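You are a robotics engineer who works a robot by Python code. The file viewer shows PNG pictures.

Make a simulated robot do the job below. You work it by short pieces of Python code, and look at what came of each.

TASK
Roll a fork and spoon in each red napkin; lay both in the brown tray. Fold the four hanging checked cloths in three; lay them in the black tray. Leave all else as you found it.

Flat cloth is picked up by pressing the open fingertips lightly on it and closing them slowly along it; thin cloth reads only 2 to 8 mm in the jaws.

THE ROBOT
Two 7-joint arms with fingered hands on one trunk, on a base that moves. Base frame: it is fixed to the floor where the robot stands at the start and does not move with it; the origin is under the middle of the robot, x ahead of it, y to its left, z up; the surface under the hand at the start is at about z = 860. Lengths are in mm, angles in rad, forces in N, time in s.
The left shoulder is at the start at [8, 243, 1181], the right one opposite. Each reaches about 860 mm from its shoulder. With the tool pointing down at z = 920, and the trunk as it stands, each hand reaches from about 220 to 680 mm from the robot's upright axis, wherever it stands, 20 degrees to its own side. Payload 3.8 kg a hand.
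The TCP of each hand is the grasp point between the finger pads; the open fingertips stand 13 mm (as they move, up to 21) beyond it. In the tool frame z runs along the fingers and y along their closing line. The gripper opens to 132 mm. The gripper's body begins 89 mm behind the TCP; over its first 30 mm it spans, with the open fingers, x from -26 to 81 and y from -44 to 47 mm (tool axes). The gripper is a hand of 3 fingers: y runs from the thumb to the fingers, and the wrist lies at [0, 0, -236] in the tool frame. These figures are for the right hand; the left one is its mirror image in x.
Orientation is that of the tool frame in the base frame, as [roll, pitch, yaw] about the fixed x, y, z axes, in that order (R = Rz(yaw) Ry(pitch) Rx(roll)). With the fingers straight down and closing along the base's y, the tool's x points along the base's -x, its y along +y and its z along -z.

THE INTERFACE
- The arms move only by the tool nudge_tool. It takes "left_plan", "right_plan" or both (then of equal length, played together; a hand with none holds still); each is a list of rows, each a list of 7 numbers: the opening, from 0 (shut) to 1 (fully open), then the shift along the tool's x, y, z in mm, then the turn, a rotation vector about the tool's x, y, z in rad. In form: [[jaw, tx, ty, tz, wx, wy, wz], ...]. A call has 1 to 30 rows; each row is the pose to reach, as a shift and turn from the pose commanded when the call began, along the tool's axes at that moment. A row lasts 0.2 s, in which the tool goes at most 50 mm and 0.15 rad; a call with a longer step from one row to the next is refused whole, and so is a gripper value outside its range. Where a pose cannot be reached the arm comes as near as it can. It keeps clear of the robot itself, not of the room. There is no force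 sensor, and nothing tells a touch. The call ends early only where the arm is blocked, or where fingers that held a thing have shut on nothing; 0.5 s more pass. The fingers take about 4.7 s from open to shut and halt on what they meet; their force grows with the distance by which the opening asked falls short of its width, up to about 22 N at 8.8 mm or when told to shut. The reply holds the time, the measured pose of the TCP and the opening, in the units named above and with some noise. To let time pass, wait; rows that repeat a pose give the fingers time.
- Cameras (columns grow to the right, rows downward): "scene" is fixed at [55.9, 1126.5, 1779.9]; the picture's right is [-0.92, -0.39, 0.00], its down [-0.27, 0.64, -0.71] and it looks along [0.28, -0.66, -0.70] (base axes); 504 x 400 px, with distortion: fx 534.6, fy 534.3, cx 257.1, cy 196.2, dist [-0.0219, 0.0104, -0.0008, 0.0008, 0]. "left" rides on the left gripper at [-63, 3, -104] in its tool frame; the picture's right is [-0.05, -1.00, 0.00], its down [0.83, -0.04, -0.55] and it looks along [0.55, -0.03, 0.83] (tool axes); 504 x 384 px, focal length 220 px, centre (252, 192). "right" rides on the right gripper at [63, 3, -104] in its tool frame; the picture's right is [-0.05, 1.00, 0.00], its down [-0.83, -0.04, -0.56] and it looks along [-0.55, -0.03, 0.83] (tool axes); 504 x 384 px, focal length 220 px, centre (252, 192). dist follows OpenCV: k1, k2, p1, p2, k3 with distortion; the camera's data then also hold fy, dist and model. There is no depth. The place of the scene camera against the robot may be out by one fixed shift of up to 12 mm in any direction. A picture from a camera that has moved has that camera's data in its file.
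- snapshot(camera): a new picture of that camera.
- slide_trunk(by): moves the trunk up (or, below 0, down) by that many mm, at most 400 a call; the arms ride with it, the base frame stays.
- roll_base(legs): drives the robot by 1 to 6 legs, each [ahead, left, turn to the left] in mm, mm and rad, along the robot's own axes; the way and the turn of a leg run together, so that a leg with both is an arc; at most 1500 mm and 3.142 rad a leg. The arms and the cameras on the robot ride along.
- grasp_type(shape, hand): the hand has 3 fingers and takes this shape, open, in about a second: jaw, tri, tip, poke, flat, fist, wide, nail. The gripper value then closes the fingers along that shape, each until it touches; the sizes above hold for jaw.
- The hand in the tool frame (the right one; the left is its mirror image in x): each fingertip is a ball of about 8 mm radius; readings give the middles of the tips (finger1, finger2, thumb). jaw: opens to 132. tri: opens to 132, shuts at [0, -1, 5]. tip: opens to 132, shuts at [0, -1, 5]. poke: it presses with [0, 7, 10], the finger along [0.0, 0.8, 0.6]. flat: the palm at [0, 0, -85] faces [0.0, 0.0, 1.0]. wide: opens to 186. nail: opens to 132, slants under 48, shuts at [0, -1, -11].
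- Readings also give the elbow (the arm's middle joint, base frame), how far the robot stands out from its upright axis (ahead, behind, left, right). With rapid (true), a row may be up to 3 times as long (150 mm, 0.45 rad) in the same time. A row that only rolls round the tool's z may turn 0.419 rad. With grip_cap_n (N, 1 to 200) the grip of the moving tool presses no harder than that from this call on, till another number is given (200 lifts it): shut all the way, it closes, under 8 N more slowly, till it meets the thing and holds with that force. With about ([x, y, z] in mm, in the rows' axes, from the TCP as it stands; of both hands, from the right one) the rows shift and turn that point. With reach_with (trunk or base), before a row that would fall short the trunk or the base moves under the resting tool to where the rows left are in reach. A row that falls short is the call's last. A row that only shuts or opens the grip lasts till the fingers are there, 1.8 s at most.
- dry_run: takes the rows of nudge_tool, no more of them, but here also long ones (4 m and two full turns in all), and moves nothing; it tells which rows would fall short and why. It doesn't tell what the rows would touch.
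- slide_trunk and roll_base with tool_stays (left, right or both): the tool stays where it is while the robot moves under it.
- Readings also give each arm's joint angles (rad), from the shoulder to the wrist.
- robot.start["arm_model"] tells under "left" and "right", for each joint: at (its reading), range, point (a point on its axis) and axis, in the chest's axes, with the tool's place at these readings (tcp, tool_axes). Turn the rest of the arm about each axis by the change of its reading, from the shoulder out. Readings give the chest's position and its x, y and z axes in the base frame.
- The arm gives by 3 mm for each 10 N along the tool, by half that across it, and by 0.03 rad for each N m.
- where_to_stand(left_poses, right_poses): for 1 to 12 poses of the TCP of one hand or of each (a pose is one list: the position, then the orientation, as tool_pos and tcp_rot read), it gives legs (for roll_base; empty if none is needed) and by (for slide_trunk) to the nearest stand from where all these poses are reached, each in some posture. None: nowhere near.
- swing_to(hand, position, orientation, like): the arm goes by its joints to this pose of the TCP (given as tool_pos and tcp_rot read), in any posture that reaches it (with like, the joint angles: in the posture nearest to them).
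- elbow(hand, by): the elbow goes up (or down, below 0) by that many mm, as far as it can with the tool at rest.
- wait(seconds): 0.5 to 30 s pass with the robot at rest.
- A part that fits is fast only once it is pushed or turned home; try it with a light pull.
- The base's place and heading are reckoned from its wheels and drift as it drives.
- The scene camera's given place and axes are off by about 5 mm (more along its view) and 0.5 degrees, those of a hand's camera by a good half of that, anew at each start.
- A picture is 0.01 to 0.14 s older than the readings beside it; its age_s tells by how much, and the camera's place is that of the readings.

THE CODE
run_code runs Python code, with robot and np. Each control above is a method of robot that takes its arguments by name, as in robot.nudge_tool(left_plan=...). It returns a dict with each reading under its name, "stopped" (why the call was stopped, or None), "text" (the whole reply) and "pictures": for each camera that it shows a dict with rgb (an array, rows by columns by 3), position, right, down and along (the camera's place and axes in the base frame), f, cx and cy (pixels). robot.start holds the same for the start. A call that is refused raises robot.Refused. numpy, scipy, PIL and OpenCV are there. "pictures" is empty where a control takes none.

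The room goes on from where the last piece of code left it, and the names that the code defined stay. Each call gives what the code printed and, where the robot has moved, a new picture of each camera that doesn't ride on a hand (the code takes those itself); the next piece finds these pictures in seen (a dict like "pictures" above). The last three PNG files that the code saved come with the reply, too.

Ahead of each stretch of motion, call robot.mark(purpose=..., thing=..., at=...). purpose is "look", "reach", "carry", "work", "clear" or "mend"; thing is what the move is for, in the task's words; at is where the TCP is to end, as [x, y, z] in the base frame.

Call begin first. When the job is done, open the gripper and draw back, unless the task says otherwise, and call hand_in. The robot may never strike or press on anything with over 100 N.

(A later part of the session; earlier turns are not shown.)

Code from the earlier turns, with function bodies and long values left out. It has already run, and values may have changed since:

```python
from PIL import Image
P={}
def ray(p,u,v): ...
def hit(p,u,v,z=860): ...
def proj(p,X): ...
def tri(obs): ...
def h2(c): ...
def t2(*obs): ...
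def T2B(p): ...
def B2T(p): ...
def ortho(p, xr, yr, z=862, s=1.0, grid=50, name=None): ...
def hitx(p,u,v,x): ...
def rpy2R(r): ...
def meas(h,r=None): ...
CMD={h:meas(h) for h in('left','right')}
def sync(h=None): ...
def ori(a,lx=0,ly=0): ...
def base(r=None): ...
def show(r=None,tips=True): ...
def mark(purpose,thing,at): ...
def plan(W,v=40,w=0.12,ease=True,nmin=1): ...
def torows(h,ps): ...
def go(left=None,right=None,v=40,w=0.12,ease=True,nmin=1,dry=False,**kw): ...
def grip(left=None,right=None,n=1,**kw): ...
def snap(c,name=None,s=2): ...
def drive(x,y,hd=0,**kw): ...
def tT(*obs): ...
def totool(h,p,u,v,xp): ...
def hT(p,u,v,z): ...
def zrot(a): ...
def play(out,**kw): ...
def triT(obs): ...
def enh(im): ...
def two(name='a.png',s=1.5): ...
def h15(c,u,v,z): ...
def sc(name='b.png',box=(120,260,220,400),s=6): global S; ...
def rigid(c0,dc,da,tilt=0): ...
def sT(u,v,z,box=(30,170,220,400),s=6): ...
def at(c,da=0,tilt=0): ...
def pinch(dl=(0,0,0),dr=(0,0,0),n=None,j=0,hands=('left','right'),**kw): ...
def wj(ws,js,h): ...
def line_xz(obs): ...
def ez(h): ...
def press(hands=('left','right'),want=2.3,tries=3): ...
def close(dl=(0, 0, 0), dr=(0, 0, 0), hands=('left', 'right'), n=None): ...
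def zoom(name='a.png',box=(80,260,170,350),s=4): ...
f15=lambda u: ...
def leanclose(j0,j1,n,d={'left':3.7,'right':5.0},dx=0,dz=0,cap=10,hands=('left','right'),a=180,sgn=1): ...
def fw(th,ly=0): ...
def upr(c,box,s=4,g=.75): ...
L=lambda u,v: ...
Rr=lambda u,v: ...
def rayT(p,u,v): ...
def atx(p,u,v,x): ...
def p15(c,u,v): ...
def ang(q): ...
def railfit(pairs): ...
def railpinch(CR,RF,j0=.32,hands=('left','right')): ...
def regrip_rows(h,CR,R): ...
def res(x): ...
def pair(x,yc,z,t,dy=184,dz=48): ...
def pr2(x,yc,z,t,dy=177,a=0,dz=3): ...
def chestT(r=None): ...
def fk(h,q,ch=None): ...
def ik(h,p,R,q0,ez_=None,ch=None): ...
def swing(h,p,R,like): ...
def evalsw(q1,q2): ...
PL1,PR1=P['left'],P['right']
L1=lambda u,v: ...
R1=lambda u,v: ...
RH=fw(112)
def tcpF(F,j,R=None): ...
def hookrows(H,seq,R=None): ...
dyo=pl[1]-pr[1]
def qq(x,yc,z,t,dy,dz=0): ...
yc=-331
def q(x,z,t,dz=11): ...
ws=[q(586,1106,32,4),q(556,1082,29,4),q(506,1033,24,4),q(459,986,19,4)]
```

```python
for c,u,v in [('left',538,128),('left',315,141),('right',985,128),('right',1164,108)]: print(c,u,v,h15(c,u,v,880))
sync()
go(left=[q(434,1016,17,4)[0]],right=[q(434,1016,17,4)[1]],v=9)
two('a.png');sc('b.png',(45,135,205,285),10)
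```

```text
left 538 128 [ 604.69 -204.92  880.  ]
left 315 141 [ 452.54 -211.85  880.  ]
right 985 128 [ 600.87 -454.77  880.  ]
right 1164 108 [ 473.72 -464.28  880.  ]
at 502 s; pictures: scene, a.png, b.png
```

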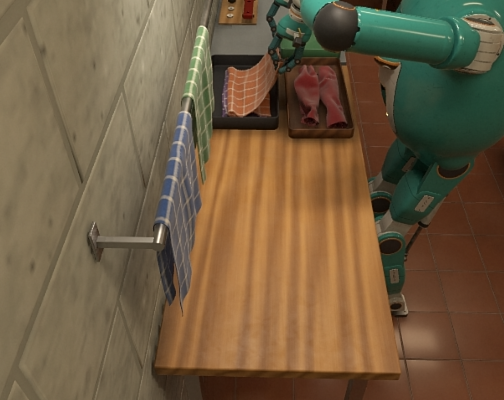

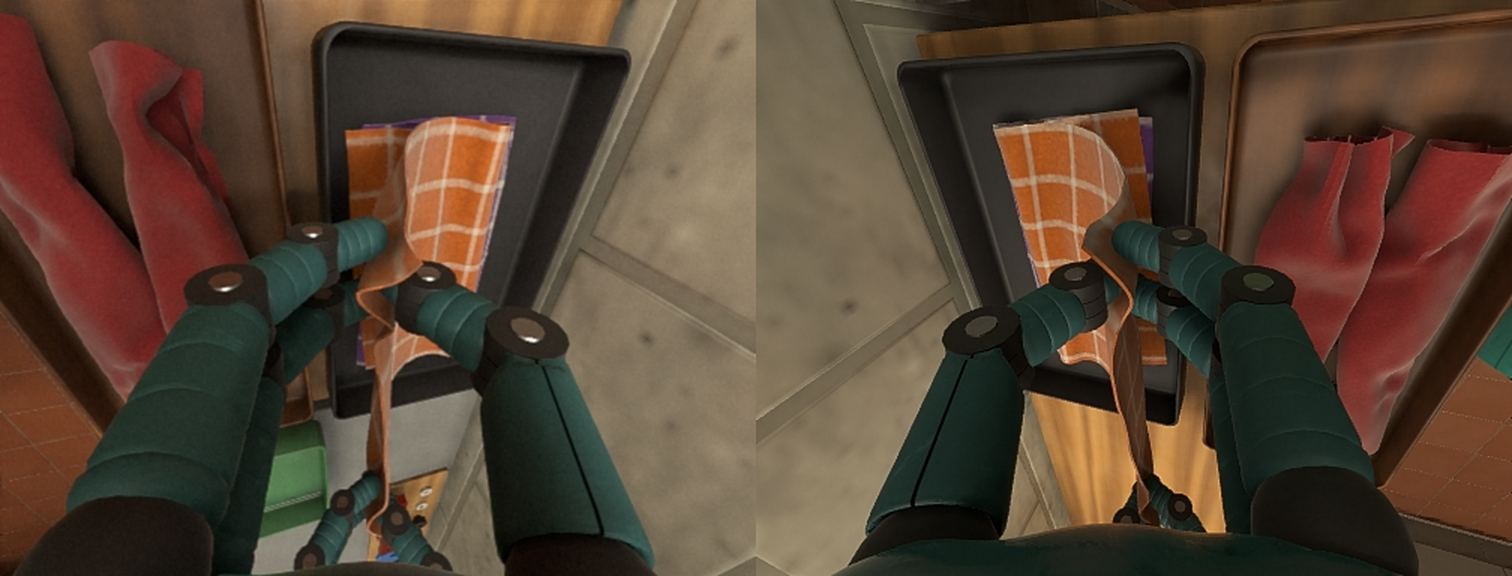

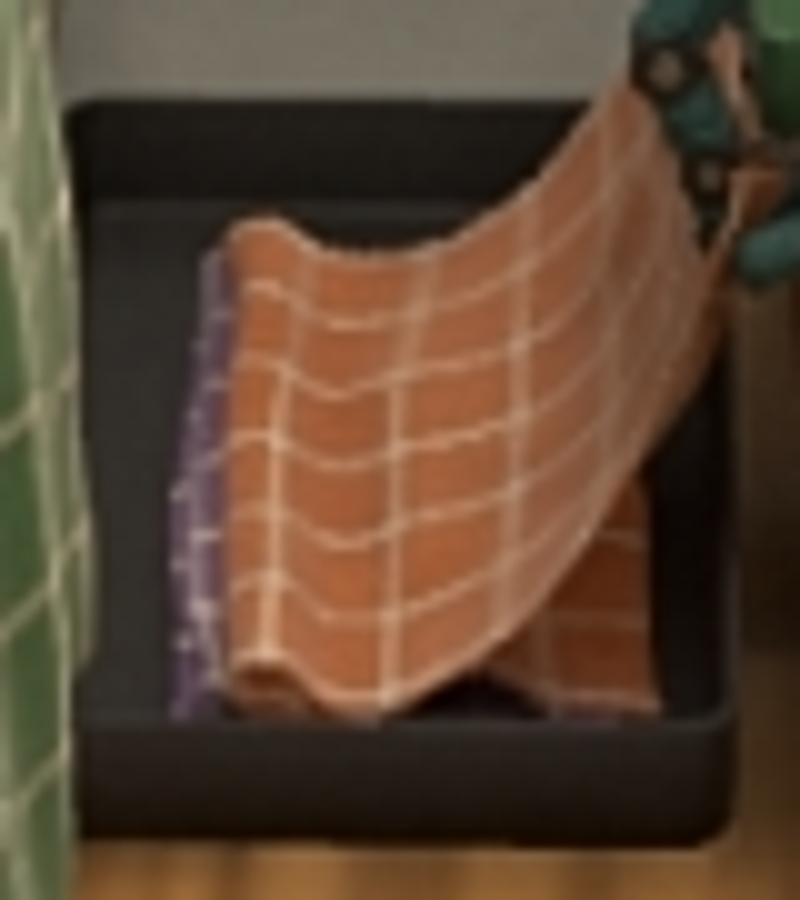

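```python
for c,u,v in [('left',512,126),('left',496,126),('left',345,130),('right',993,125),('right',1139,109)]: print(c,u,v,h15(c,u,v,885))
ws=[q(444,1003,17,4),q(450,990,17,4),q(466,980,16,4),q(498,951,13,4),q(530,922,9,4)]
Lw=[w[0] for w in ws]+[((549,-238,908),fw(6),0)];Rw=[w[1] for w in ws]+[((557,-424,912),fw(6),0)]
go(left=Lw,right=Rw,v=[10,9,10,14,14,9])
show(tips=False);two('a.png');sc('b.png',(45,135,205,285),10)
```

```text
left 512 126 [ 575.7  -206.84  885.  ]
left 496 126 [ 561.9  -206.97  885.  ]
left 345 130 [ 449.86 -210.33  885.  ]
right 993 125 [ 585.76 -456.97  885.  ]
right 1139 109 [ 470.46 -464.9   885.  ]
left [ 547.46 -237.85  907.8 ] err [-1.54  0.15 -0.2 ] 0.5 gap 0.0 q [1.66, 0.48, -1.5, 1.21, 1.57, -1.31, -2.07] elb [ 349.86   -0.71 1201.  ]
right [ 555.22 -423.59  911.3 ] err [-1.78  0.41 -0.7 ] 0.3 gap 0.0 q [1.59, 0.84, -1.53, 1.4, 1.6, -1.26, -2.25] elb [ 320.07 -624.87 1214.8 ]
t 506.1 base [1.48, -256.311, 0.0] chest [ -16.92 -256.4  1184.5 ]
at 506 s; pictures: scene, a.png, b.png
```

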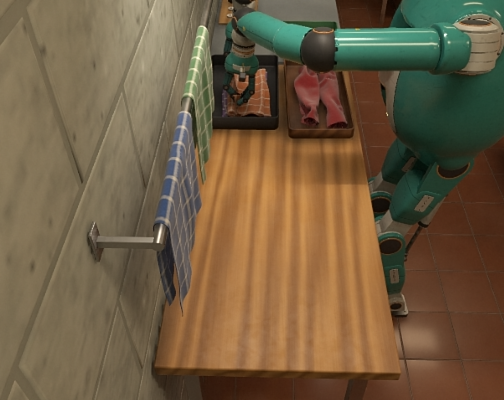

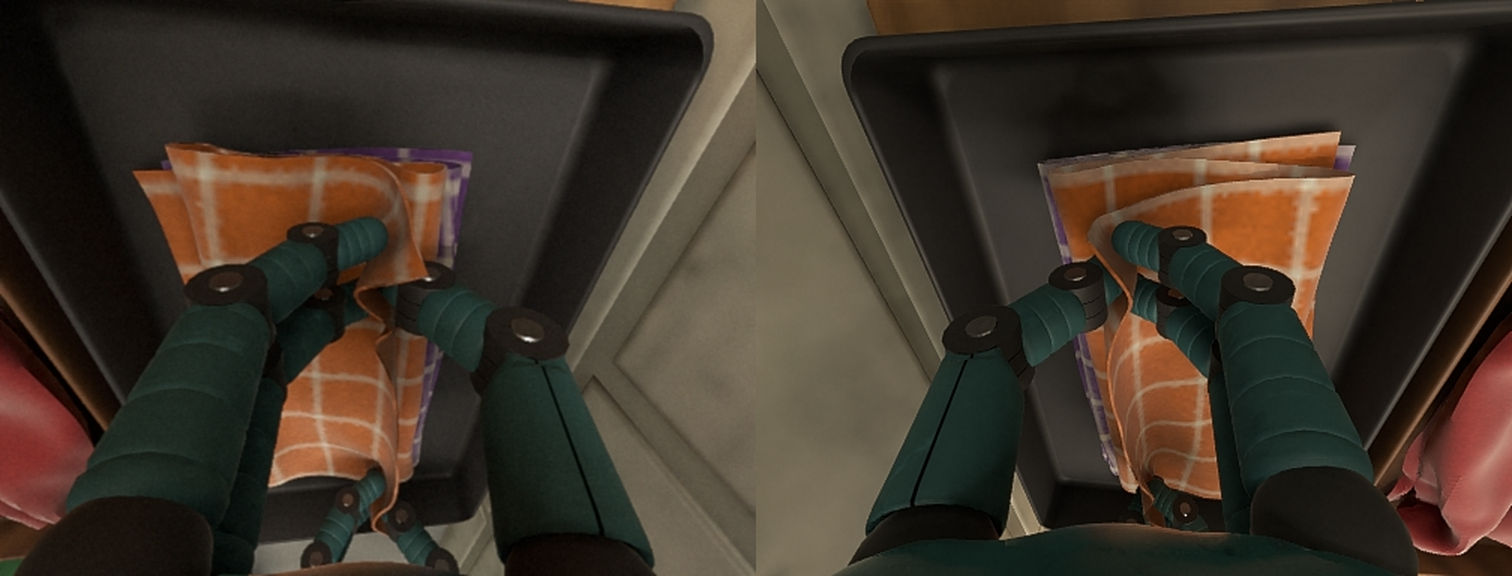

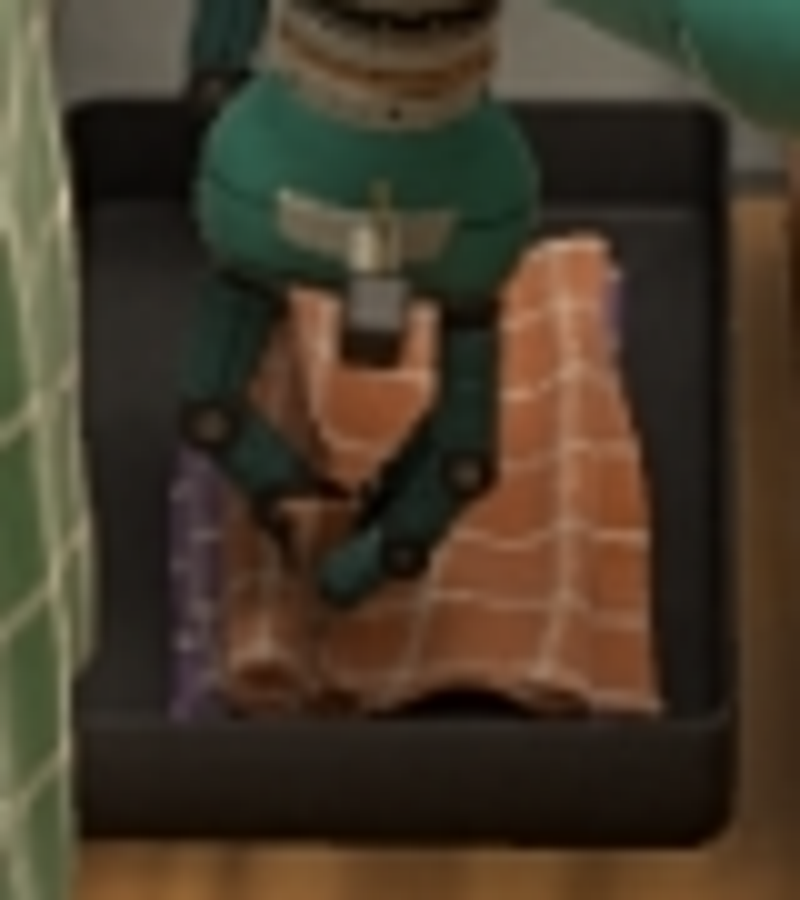

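```python
mark('clear','orange checked cloth',(590,-331,940))
o={'left':[],'right':[]}
for dx,dz,j,t in [(1,-2,.04,6),(3,-3,.08,6),(8,-4,.12,6),(16,-4,.14,6),(25,-4,.14,7),(34,-3,.14,8),(43,-1,.14,9),(49,7,.15,11),(50,20,.17,13),(45,36,.2,16)]:
    o['left'].append((np.array([549+dx,-238,908+dz]),fw(t),j));o['right'].append((np.array([557+dx*.85,-424,912+dz]),fw(t),j))
r=play(o)
go(left=[((540,-225,1000),fw(28),.3)],right=[((545,-412,1003),fw(28),.3)],v=20)
show(tips=False);two('a.png');sc('b.png',(45,135,205,285),10)
```

```text
left [ 538.82 -224.8   999.7 ] err [-1.18  0.2  -0.3 ] 0.4 gap 38.5 q [1.8, 0.71, -1.53, 1.72, 1.26, -1.27, -1.66] elb [ 334.63   53.6  1267.2 ]
right [ 544.06 -412.34 1002.  ] err [-0.94 -0.34 -1.  ] 0.2 gap 38.3 q [1.71, 1.04, -1.52, 1.87, 1.26, -1.19, -1.85] elb [ 289.16 -668.39 1266.9 ]
t 510.2 base [1.48, -256.311, 0.0] chest [ -16.98 -256.27 1184.5 ]
at 510 s; pictures: scene, a.png, b.png
```

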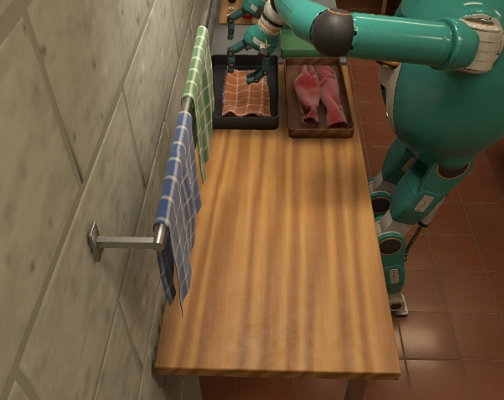

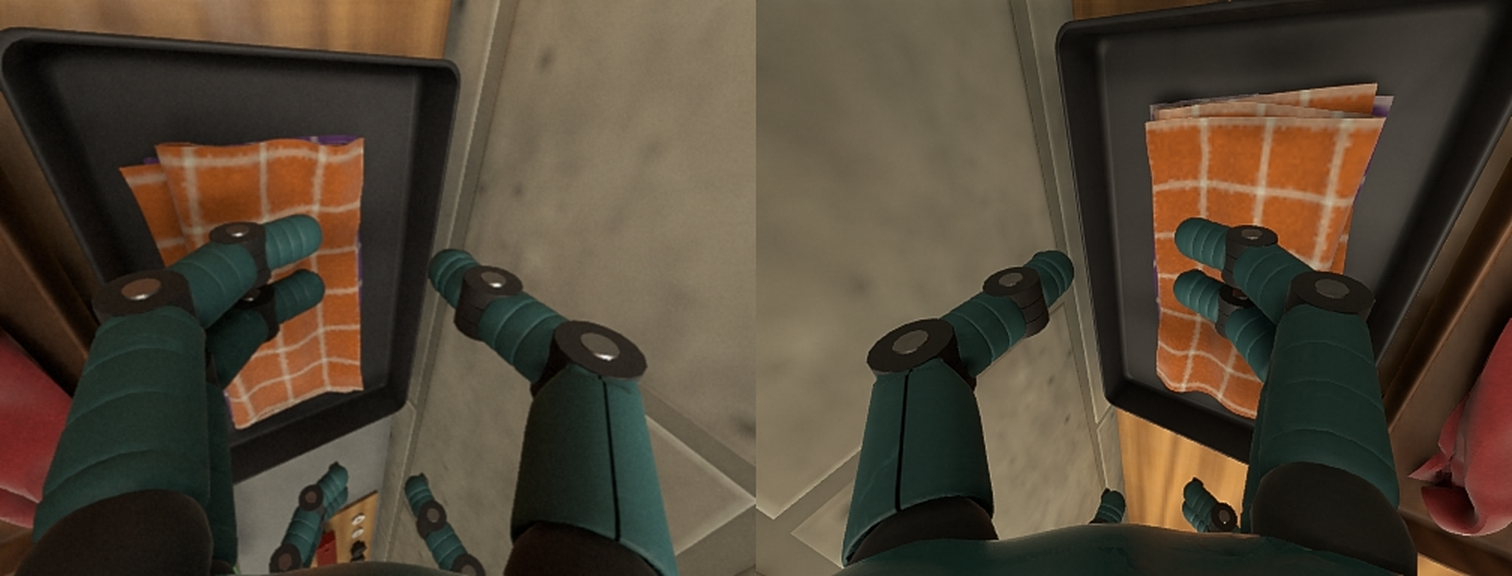

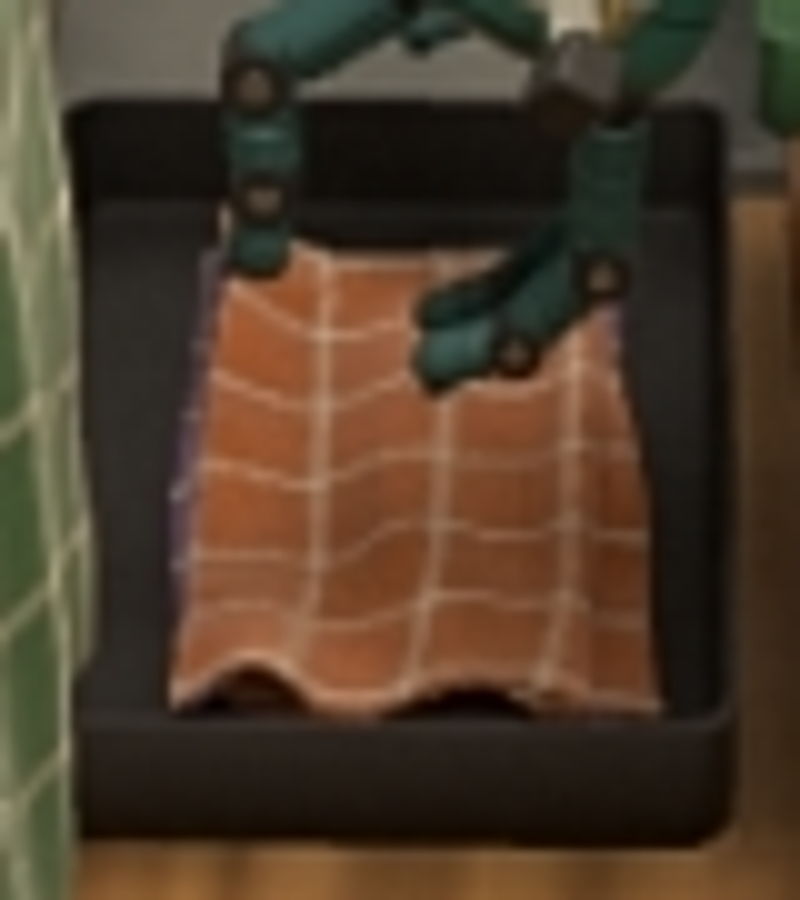

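```python
print(atx(PL1,f15(347),f15(36),582),atx(PL1,f15(668),f15(73),590))
by=base()[1]
def ready(by,off=135,x=505,th=108,j=.36,z=1086): return [((x,by+off+93,z),fw(th),j)],[((x,by+off-93,z),fw(th),j)]
l,r_=ready(by)
go(left=[((525,-140,1050),fw(60),.34)]+l,right=[((525,-326,1050),fw(60),.34)]+r_,dry=True)
```

```text
[ 582.     73.61 1090.23] [ 590.     70.6  1291.32]
13 rows; every row is in reach
left fingertips at the last pose, as now bent (base frame): [[488.0, 174.0, 1062.0], [497.0, 151.0, 1062.0], [476.0, 156.0, 1115.0]]
right fingertips at the last pose, as now bent (base frame): [[565.0, -21.0, 1061.0], [557.0, 1.0, 1061.0], [544.0, -17.0, 1114.0]]
at 510 s; pictures: scene
```

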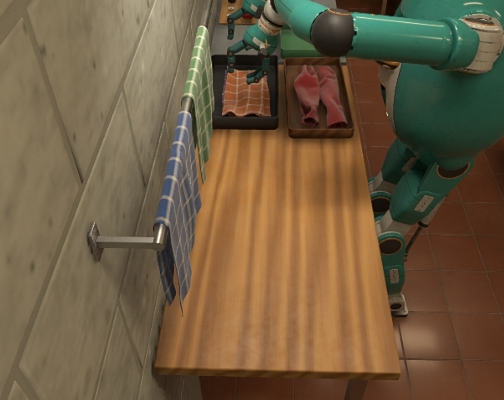

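```python
mark('reach','green checked cloth',(505,190,1086))
go(left=[((525,-140,1050),fw(60),.34)]+l,right=[((525,-326,1050),fw(60),.34)]+r_,v=35,w=.125)
r=drive(2,55,0);show(tips=False);two('a.png')
```

```text
left [ 506.61  278.13 1087.  ] err [0. 0. 0.] 0.0 gap 46.3 q [1.47, 1.14, -2.01, 2.28, -0.76, -1.77, -0.96] elb [ 263.28  510.11 1203.2 ]
right [ 506.53   93.2  1084.9 ] err [0. 0. 0.] 0.0 gap 45.9 q [1.55, 0.32, -1.76, 1.84, -0.44, -2.0, -1.23] elb [ 344.35 -168.25 1144.  ]
t 517.5 base [5.914, 51.815, -0.009] chest [ -15.75   51.07 1184.6 ]
at 517 s; pictures: scene, a.png
```

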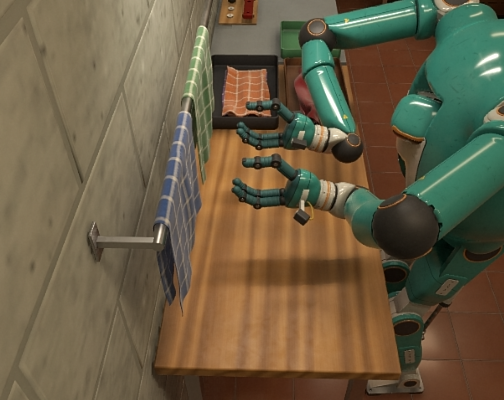

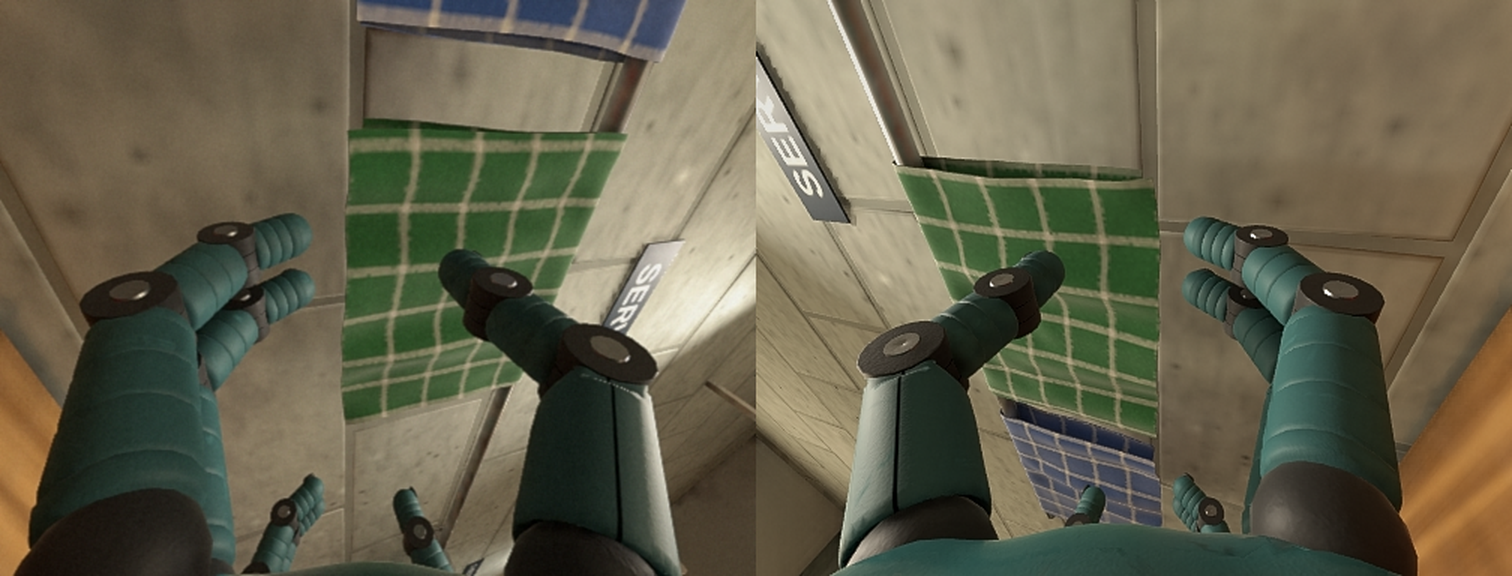

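```python
Image.fromarray(np.hstack([upr('left',(70,300,200,330),5,.6),upr('right',(80,310,170,300),5,.6)])).save('a.png');PL2,PR2=P['left'],P['right']
```

```text
at 517 s; pictures: a.png
```

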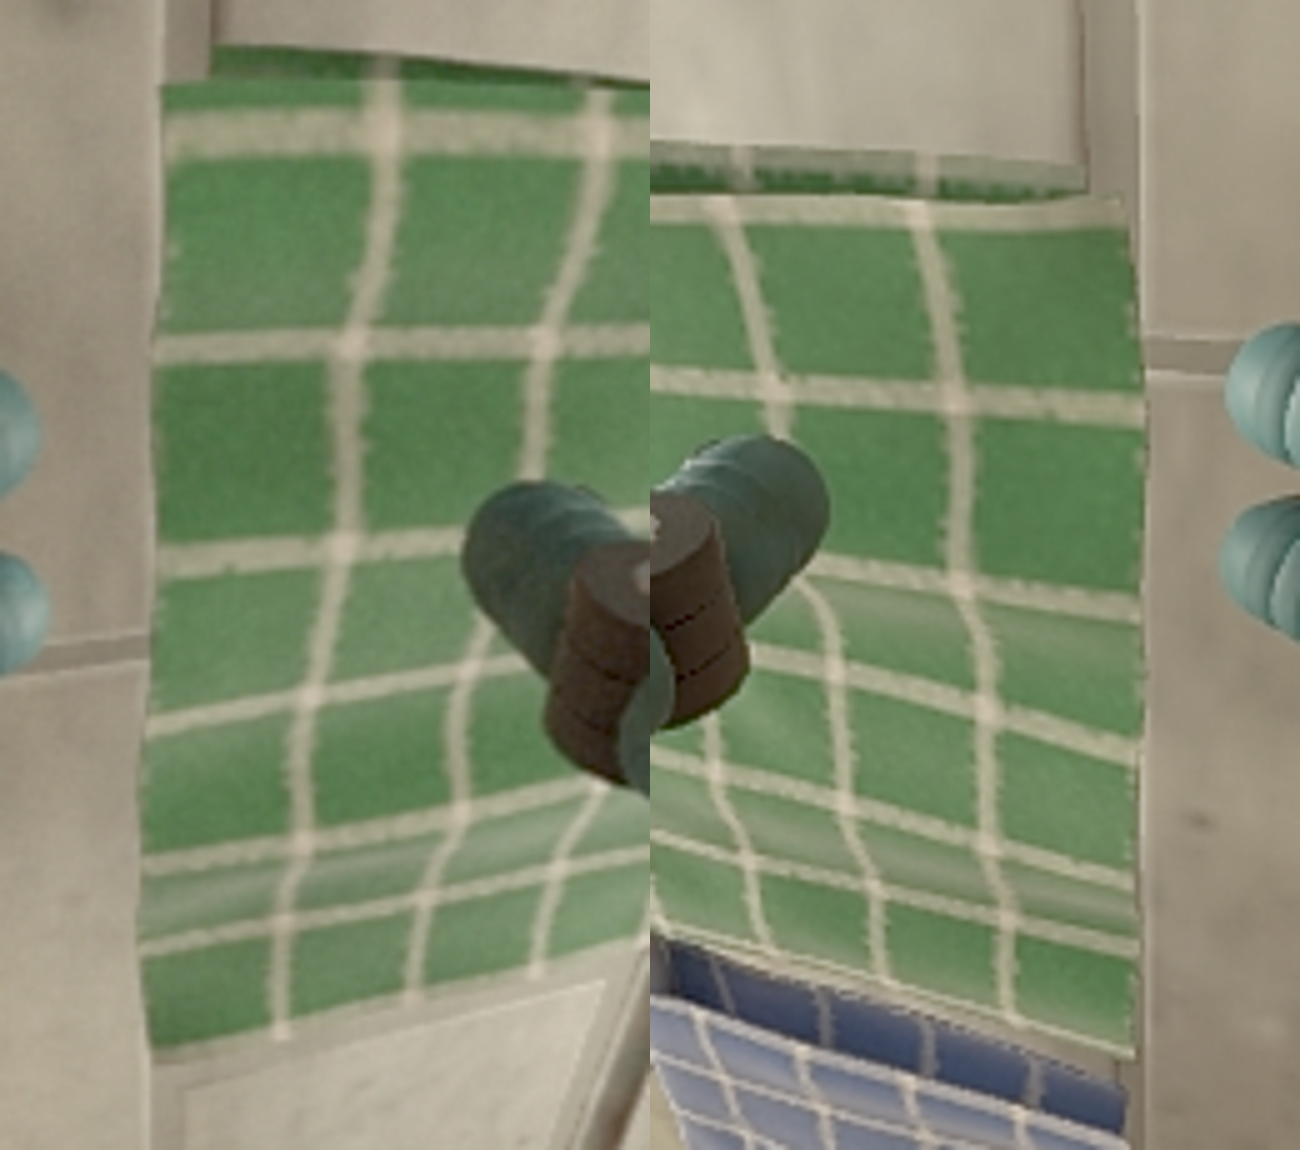

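```python
L2=lambda u,v:(PL2,200+(u+.5)/5-.5,70+(v+.5)/5-.5);R2=lambda u,v:(PR2,170+(u-650+.5)/5-.5,80+(v+.5)/5-.5)
for n,a,b in [('cornerL',(161,87),(1133,1062)),('v1',(164,140),(1133,1052)),('v2',(153,352),(1136,948)),('v3',(158,562),(1133,880)),('v4',(146,727),(1138,753)),('v5',(140,868),(1140,608)),('v6',(138,948),(1144,411)),('cornerR',(151,1058),(1123,197))]:
    X,e=triT([L2(*a),R2(*b)]);print(n,X,e,atx(*L2(*a),X[0])[1:],atx(*R2(*b),X[0])[1:])
for x in(598,606): print('back',atx(*L2(214,44),x),atx(*R2(1084,165),x))
```

```text
cornerL [ 579.37  313.56 1096.03] [3.4, 3.4] [ 313.78 1092.48] [ 314.86 1099.61]
v1 [ 577.97  306.63 1095.85] [3.2, 3.2] [ 306.86 1092.6 ] [ 307.82 1099.13]
v2 [ 584.75  271.32 1095.97] [3.5, 3.5] [ 271.73 1092.42] [ 272.38 1099.56]
v3 [ 576.02  234.73 1094.3 ] [3.1, 3.1] [ 235.28 1091.15] [ 235.6  1097.49]
v4 [ 577.01  195.13 1092.42] [3.5, 3.5] [ 195.93 1088.86] [ 195.86 1096.02]
v5 [ 575.77  155.85 1090.84] [3.8, 3.8] [ 156.95 1086.94] [ 156.43 1094.79]
v6 [ 584.29  118.4  1091.86] [3.8, 3.8] [ 119.64 1087.99] [ 118.75 1095.79]
cornerR [ 579.45   79.3  1093.72] [3.7, 3.7] [  80.87 1089.93] [  79.48 1097.56]
back [ 598.    317.13 1105.69] [ 598.     79.57 1109.61]
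back [ 606.    316.13 1108.  ] [ 606.     81.64 1112.12]
at 517 s; pictures: none, as the robot has not moved
```

```python
HEM={'left':np.array([581.5,290,1090.8]),'right':np.array([582,103,1094.5])}
SEQ=[(-42,-30,.36),(-22,-27,.36),(-5,-22,.36),(7,-16,.36),(12,-9,.36),(12.5,0,.36),(11,7,.36),(5,7,.34),(-3,7,.31),(-11,8,.27),(-17,9,.23),(-19,10,.19),(-20,11,.15),(-21,12,.11),(-22,13,.07),(-23,14,.03),(-24,15,0),(-25,16,0)]
mark('reach','green checked cloth',(552,196,1114))
r=play({h:hookrows(HEM[h],SEQ[:7]) for h in HEM});zoom('c.png',(95,275,170,350))
mark('work','green checked cloth',(552,196,1114))
r=play({h:hookrows(HEM[h],SEQ[7:]) for h in HEM});show(tips=False);zoom('b.png',(95,275,170,350));two('a.png')
```

```text
left [ 548.68  290.1  1116.2 ] err [-0.56  0.1   3.71] 0.6 gap 3.4 q [1.51, 1.16, -1.97, 2.14, -0.76, -1.68, -0.89] elb [ 262.48  510.53 1216.1 ]
right [ 548.67  103.43 1120.4 ] err [-1.07  0.43  4.21] 0.6 gap 3.6 q [1.51, 0.34, -1.64, 1.71, -0.56, -1.83, -1.31] elb [ 343.35 -176.55 1135.  ]
t 523.0 base [5.93, 52.13, -0.009] chest [ -15.68   51.79 1184.7 ]
at 523 s; pictures: scene, c.png, b.png, a.png
```

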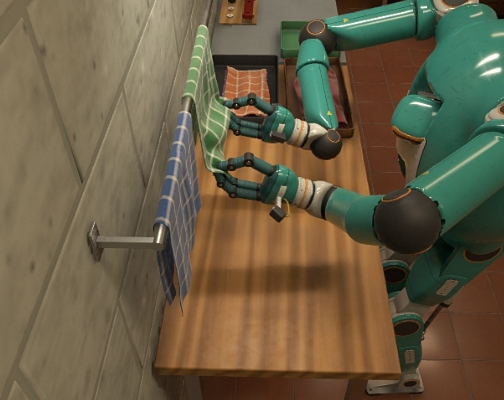

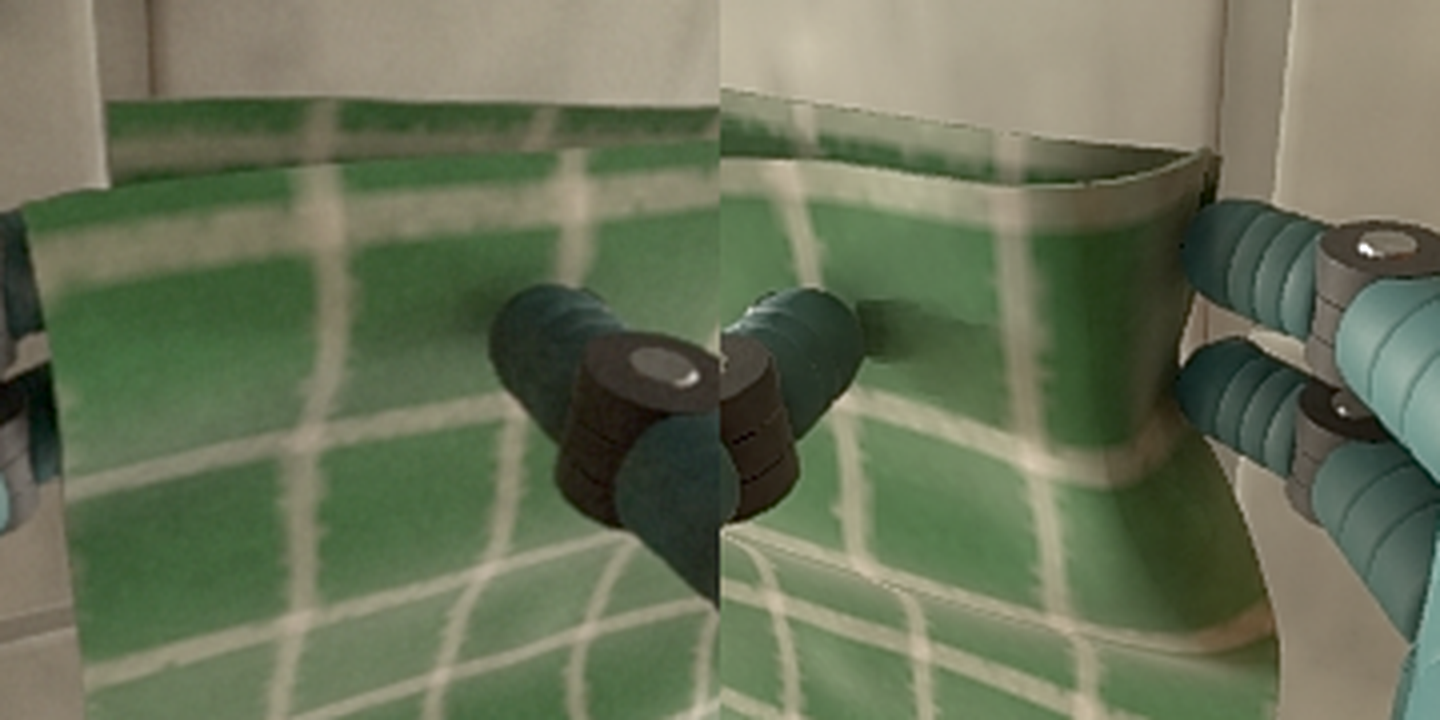

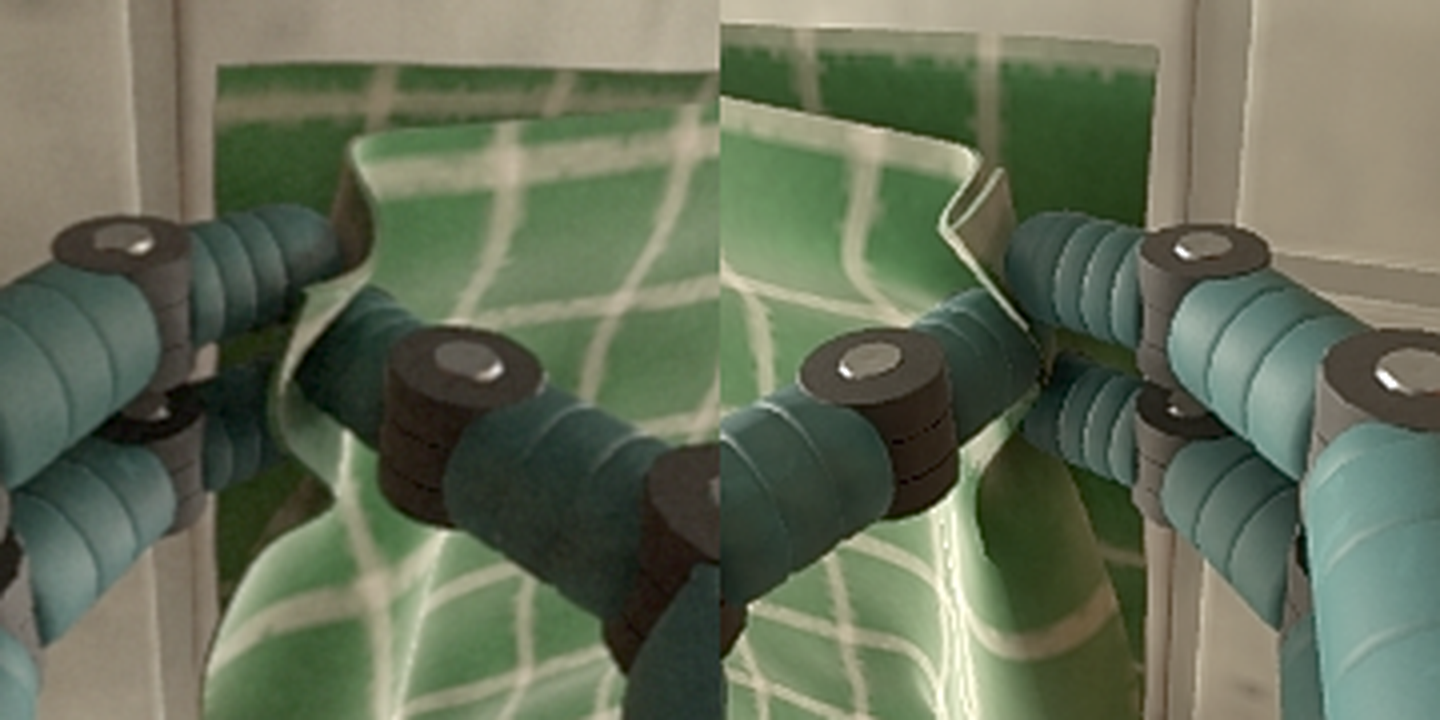

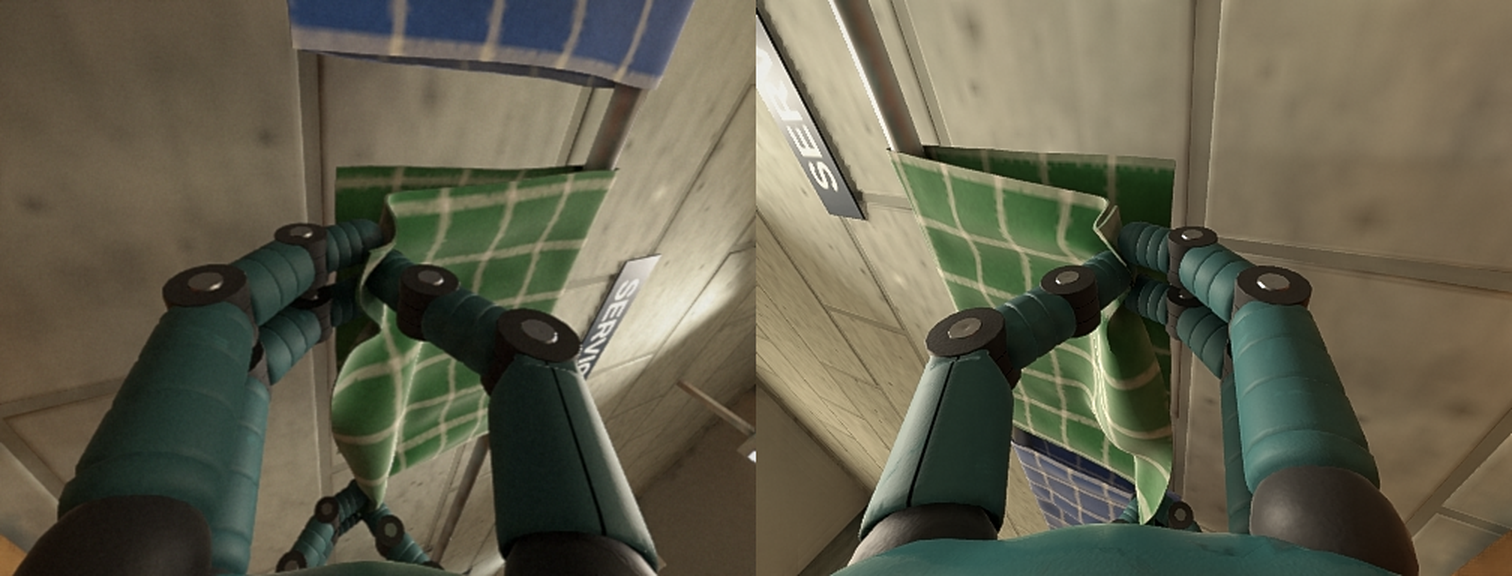

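```python
sync();mark('mend','green checked cloth',(535,103,1100))
p=CMD['right'][0];R=RH
F0=p+4.6*R[:,2]+8*R[:,1]
o=[(tcpF(F0+[dx,0,dz],j),R,j) for dx,dz,j in [(0,-1,.04),(-1,-3,.08),(-2,-6,.12),(-4,-10,.16),(-6,-14,.2),(-9,-18,.24),(-12,-23,.28),(-15,-28,.32),(-17,-32,.36)]]
r=play({'right':o});show(tips=False);two('a.png');zoom('b.png',(95,275,170,350))
```

```text
left [ 548.9   290.12 1115.5 ] err [ 0.22  0.02 -0.7 ] 0.1 gap 3.4 q [1.51, 1.16, -1.97, 2.15, -0.76, -1.68, -0.89] elb [ 262.46  510.21 1214.9 ]
right [ 523.06  103.59 1110.2 ] err [ 0.29  0.15 -0.23] 0.3 gap 47.0 q [1.33, 0.33, -1.5, 1.78, -0.74, -1.79, -1.48] elb [ 327.93 -188.77 1082.  ]
t 525.4 base [5.93, 52.13, -0.009] chest [ -15.5    51.72 1184.6 ]
at 526 s; pictures: scene, a.png, b.png
```

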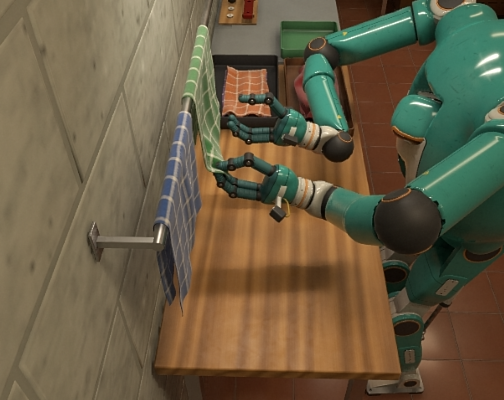

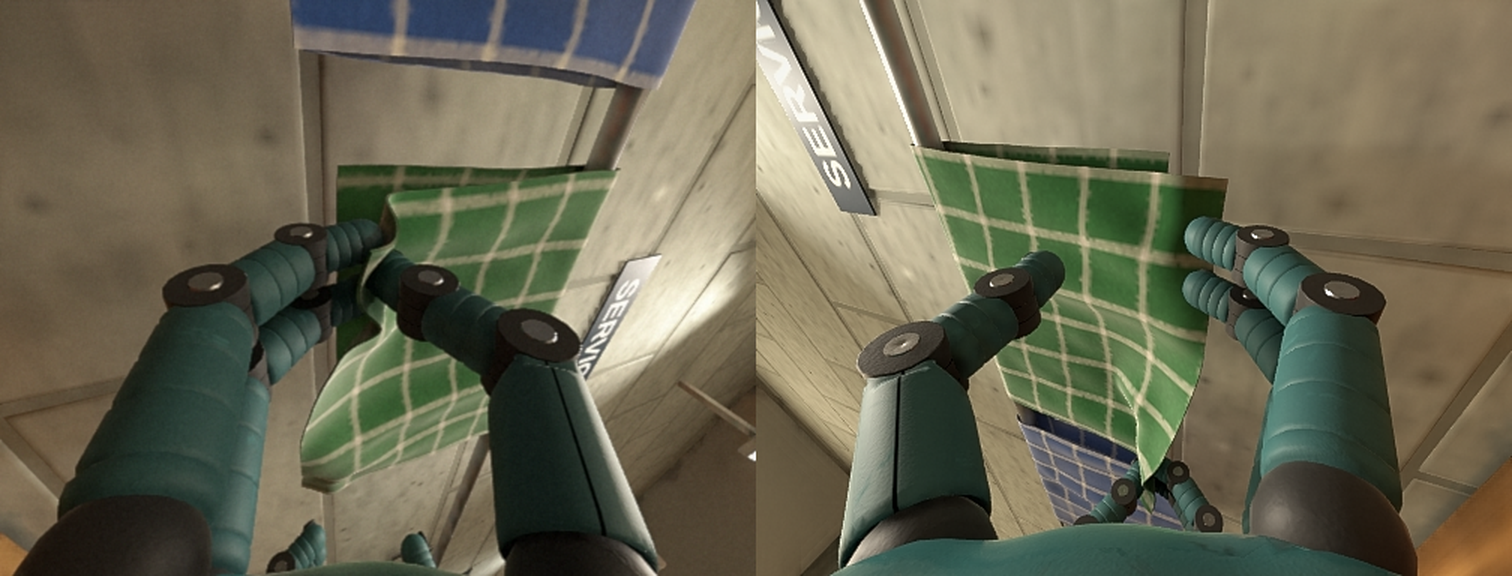

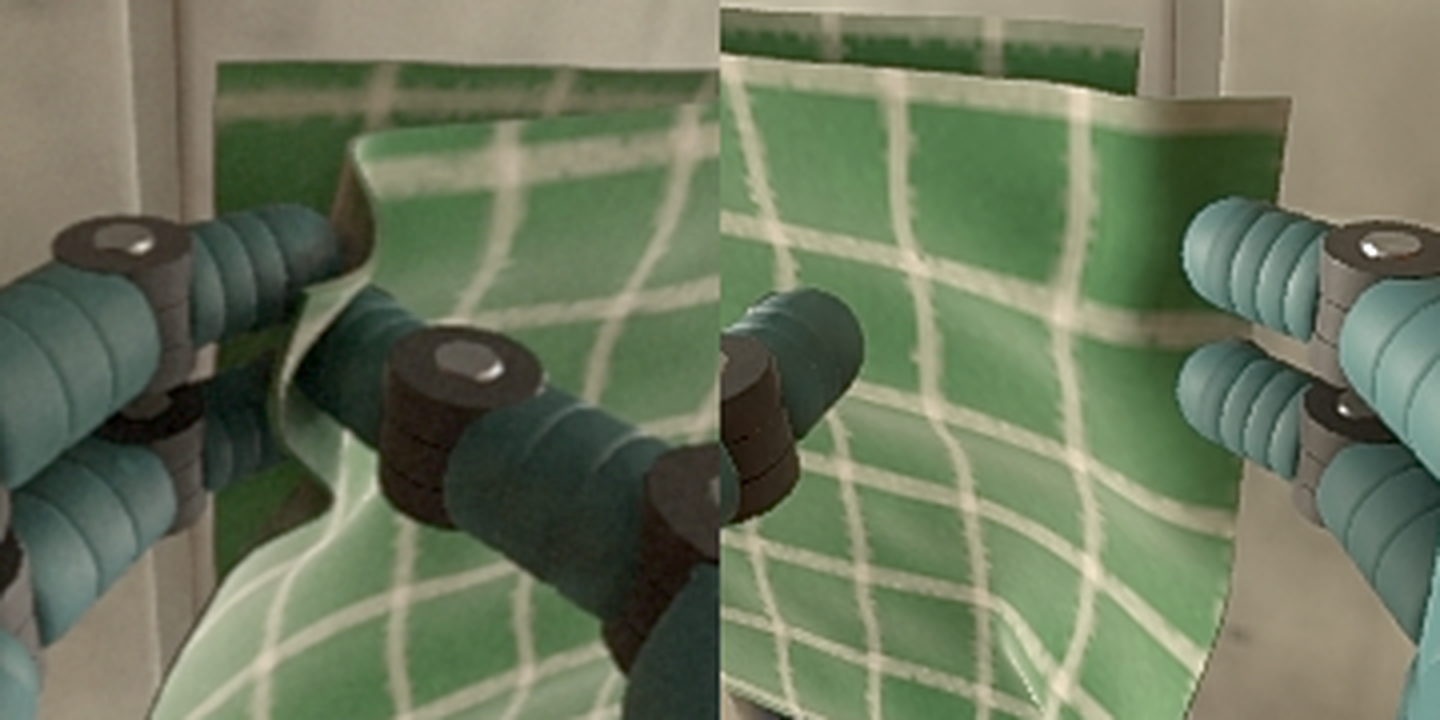

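```python
print(triT([p15('right',1228,179),p15('left',303,487)]),triT([p15('right',1215,267),p15('left',302,466)]),triT([p15('right',1155,175),p15('left',334,490)]))
for x in(565,575,585): print(x,atx(*p15('right',1228,179),x),atx(*p15('right',1220,235),x),atx(*p15('right',1168,152),x+25))
print(atx(*p15('left',338,166),602))
Image.fromarray(upr('left',(250,340,185,275),10,.6)).save('a.png');sc('b.png',(10,200,170,280),5)
```

```text
(array([ 584.58,   85.26, 1084.79]), [3.6, 3.6]) (array([ 577.44,  127.18, 1085.75]), [3.8, 3.8]) (array([ 573.43,   81.56, 1110.56]), [8.2, 8.2])
565 [ 565.     79.69 1085.95] [ 565.    103.83 1086.96] [ 590.     75.63 1118.27]
575 [ 575.     82.55 1087.22] [ 575.    108.47 1088.3 ] [ 600.     77.79 1121.35]
585 [ 585.     85.41 1088.48] [ 585.    113.11 1089.64] [ 610.     79.96 1124.43]
[ 602.    314.62 1116.65]
at 526 s; pictures: a.png, b.png
```

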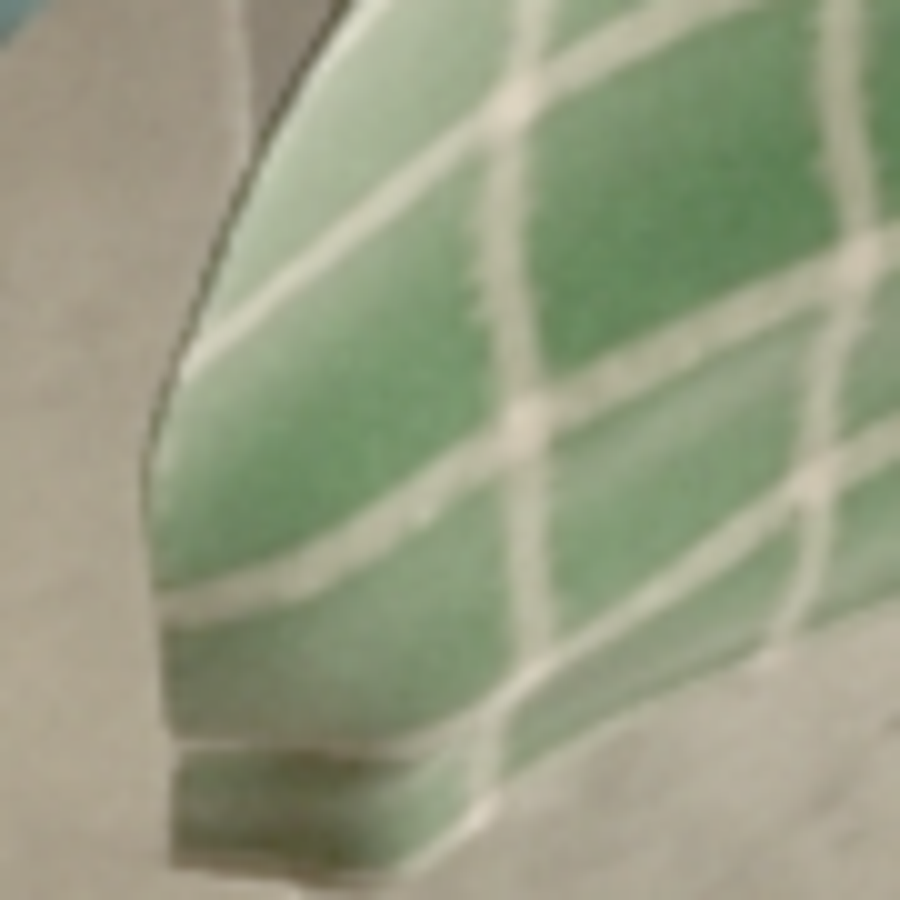

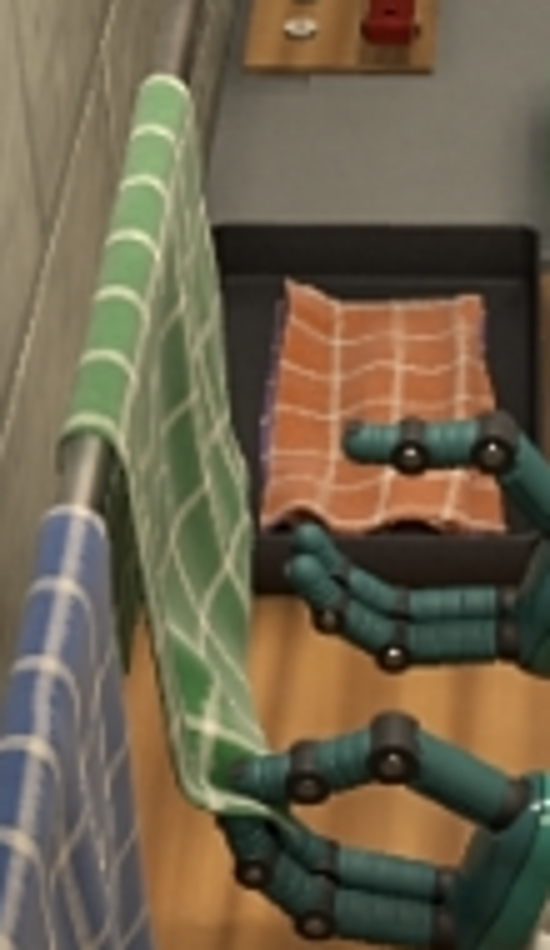

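```python
H=np.array([582,108,1087.])
r=play({'right':hookrows(H,[(-32,-20,.36),(-16,-22,.36),(0,-21,.36),(12,-17,.36),(16,-9,.36),(15,0,.36),(11,8,.36)])});show(tips=False);zoom('c.png',(95,275,170,350))
```

```text
left [ 548.85  290.25 1116.  ] err [ 0.17  0.15 -0.2 ] 0.0 gap 3.4 q [1.51, 1.16, -1.97, 2.15, -0.76, -1.68, -0.89] elb [ 262.44  510.43 1216.1 ]
right [ 576.6   107.85 1123.2 ] err [-0.23 -0.15  0.48] 0.3 gap 47.0 q [1.36, 0.32, -1.44, 1.61, -0.69, -1.64, -1.41] elb [ 332.27 -185.1  1092.8 ]
t 527.8 base [5.93, 52.13, -0.009] chest [ -15.5    51.72 1184.7 ]
at 528 s; pictures: scene, c.png
```

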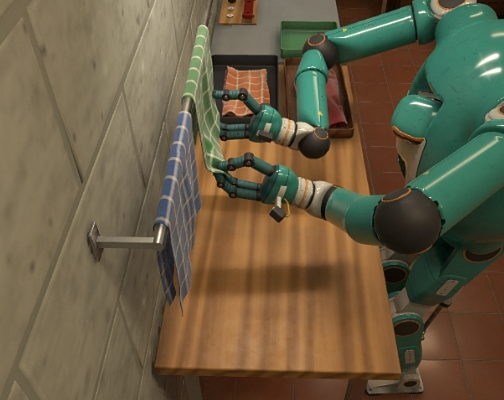

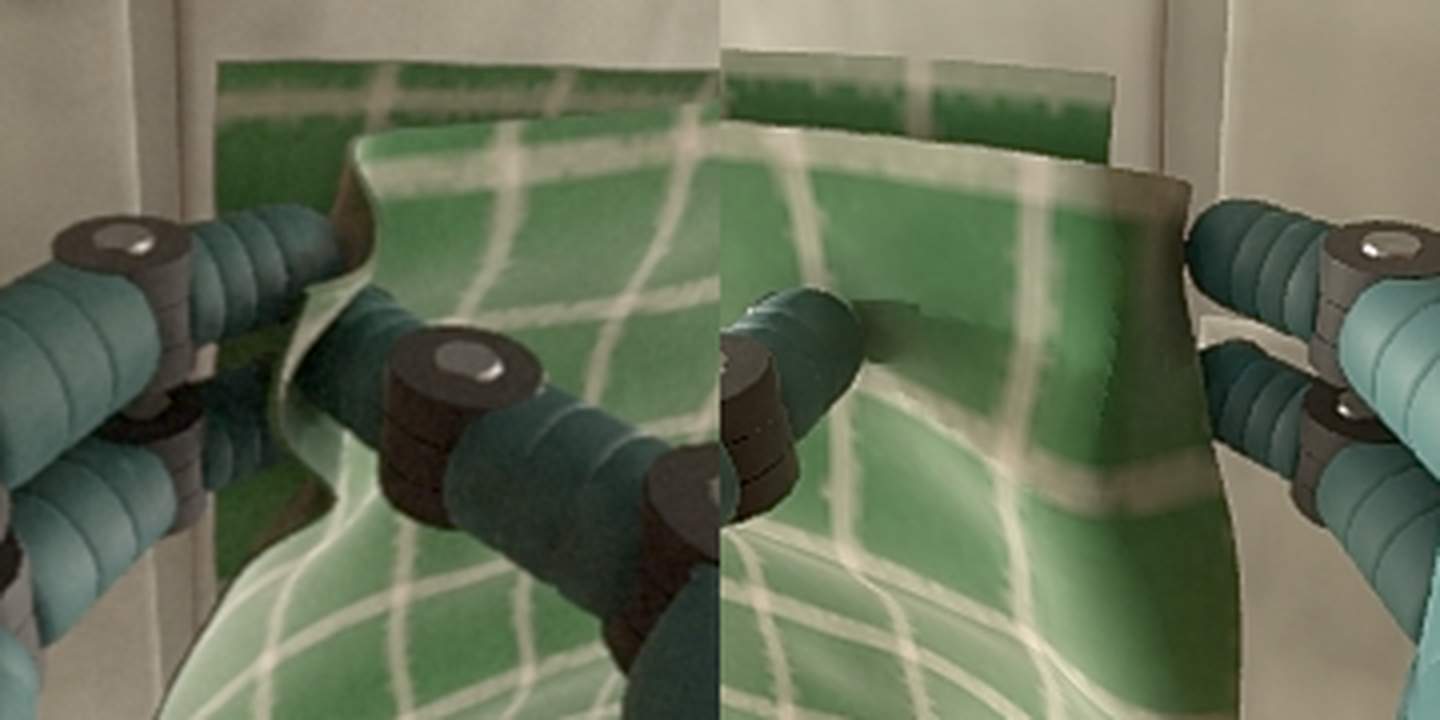

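```python
o=[]
for dx,dz,j,t in [(12,0,.39,114),(14,-8,.42,116),(20,-10,.44,118),(25,-4,.44,119),(23,5,.44,119),(17,11,.44,119)]:
    o.append((tcpF(H+[dx,0,dz],j,fw(t)),fw(t),j))
r=play({'right':o});show(tips=False);zoom('c.png',(95,275,170,350))
```

```text
left [ 548.79  290.38 1116.3 ] err [0.11 0.28 0.1 ] 0.0 gap 3.4 q [1.52, 1.16, -1.97, 2.15, -0.76, -1.68, -0.89] elb [ 262.69  511.62 1214.9 ]
right [ 577.64  107.76 1127.5 ] err [ 0.63 -0.24 -0.67] 0.3 gap 57.1 q [1.38, 0.3, -1.5, 1.53, -0.8, -1.66, -1.34] elb [ 331.85 -178.49 1093.1 ]
t 529.3 base [5.93, 52.13, -0.009] chest [ -15.37   51.78 1184.5 ]
at 529 s; pictures: scene, c.png
```

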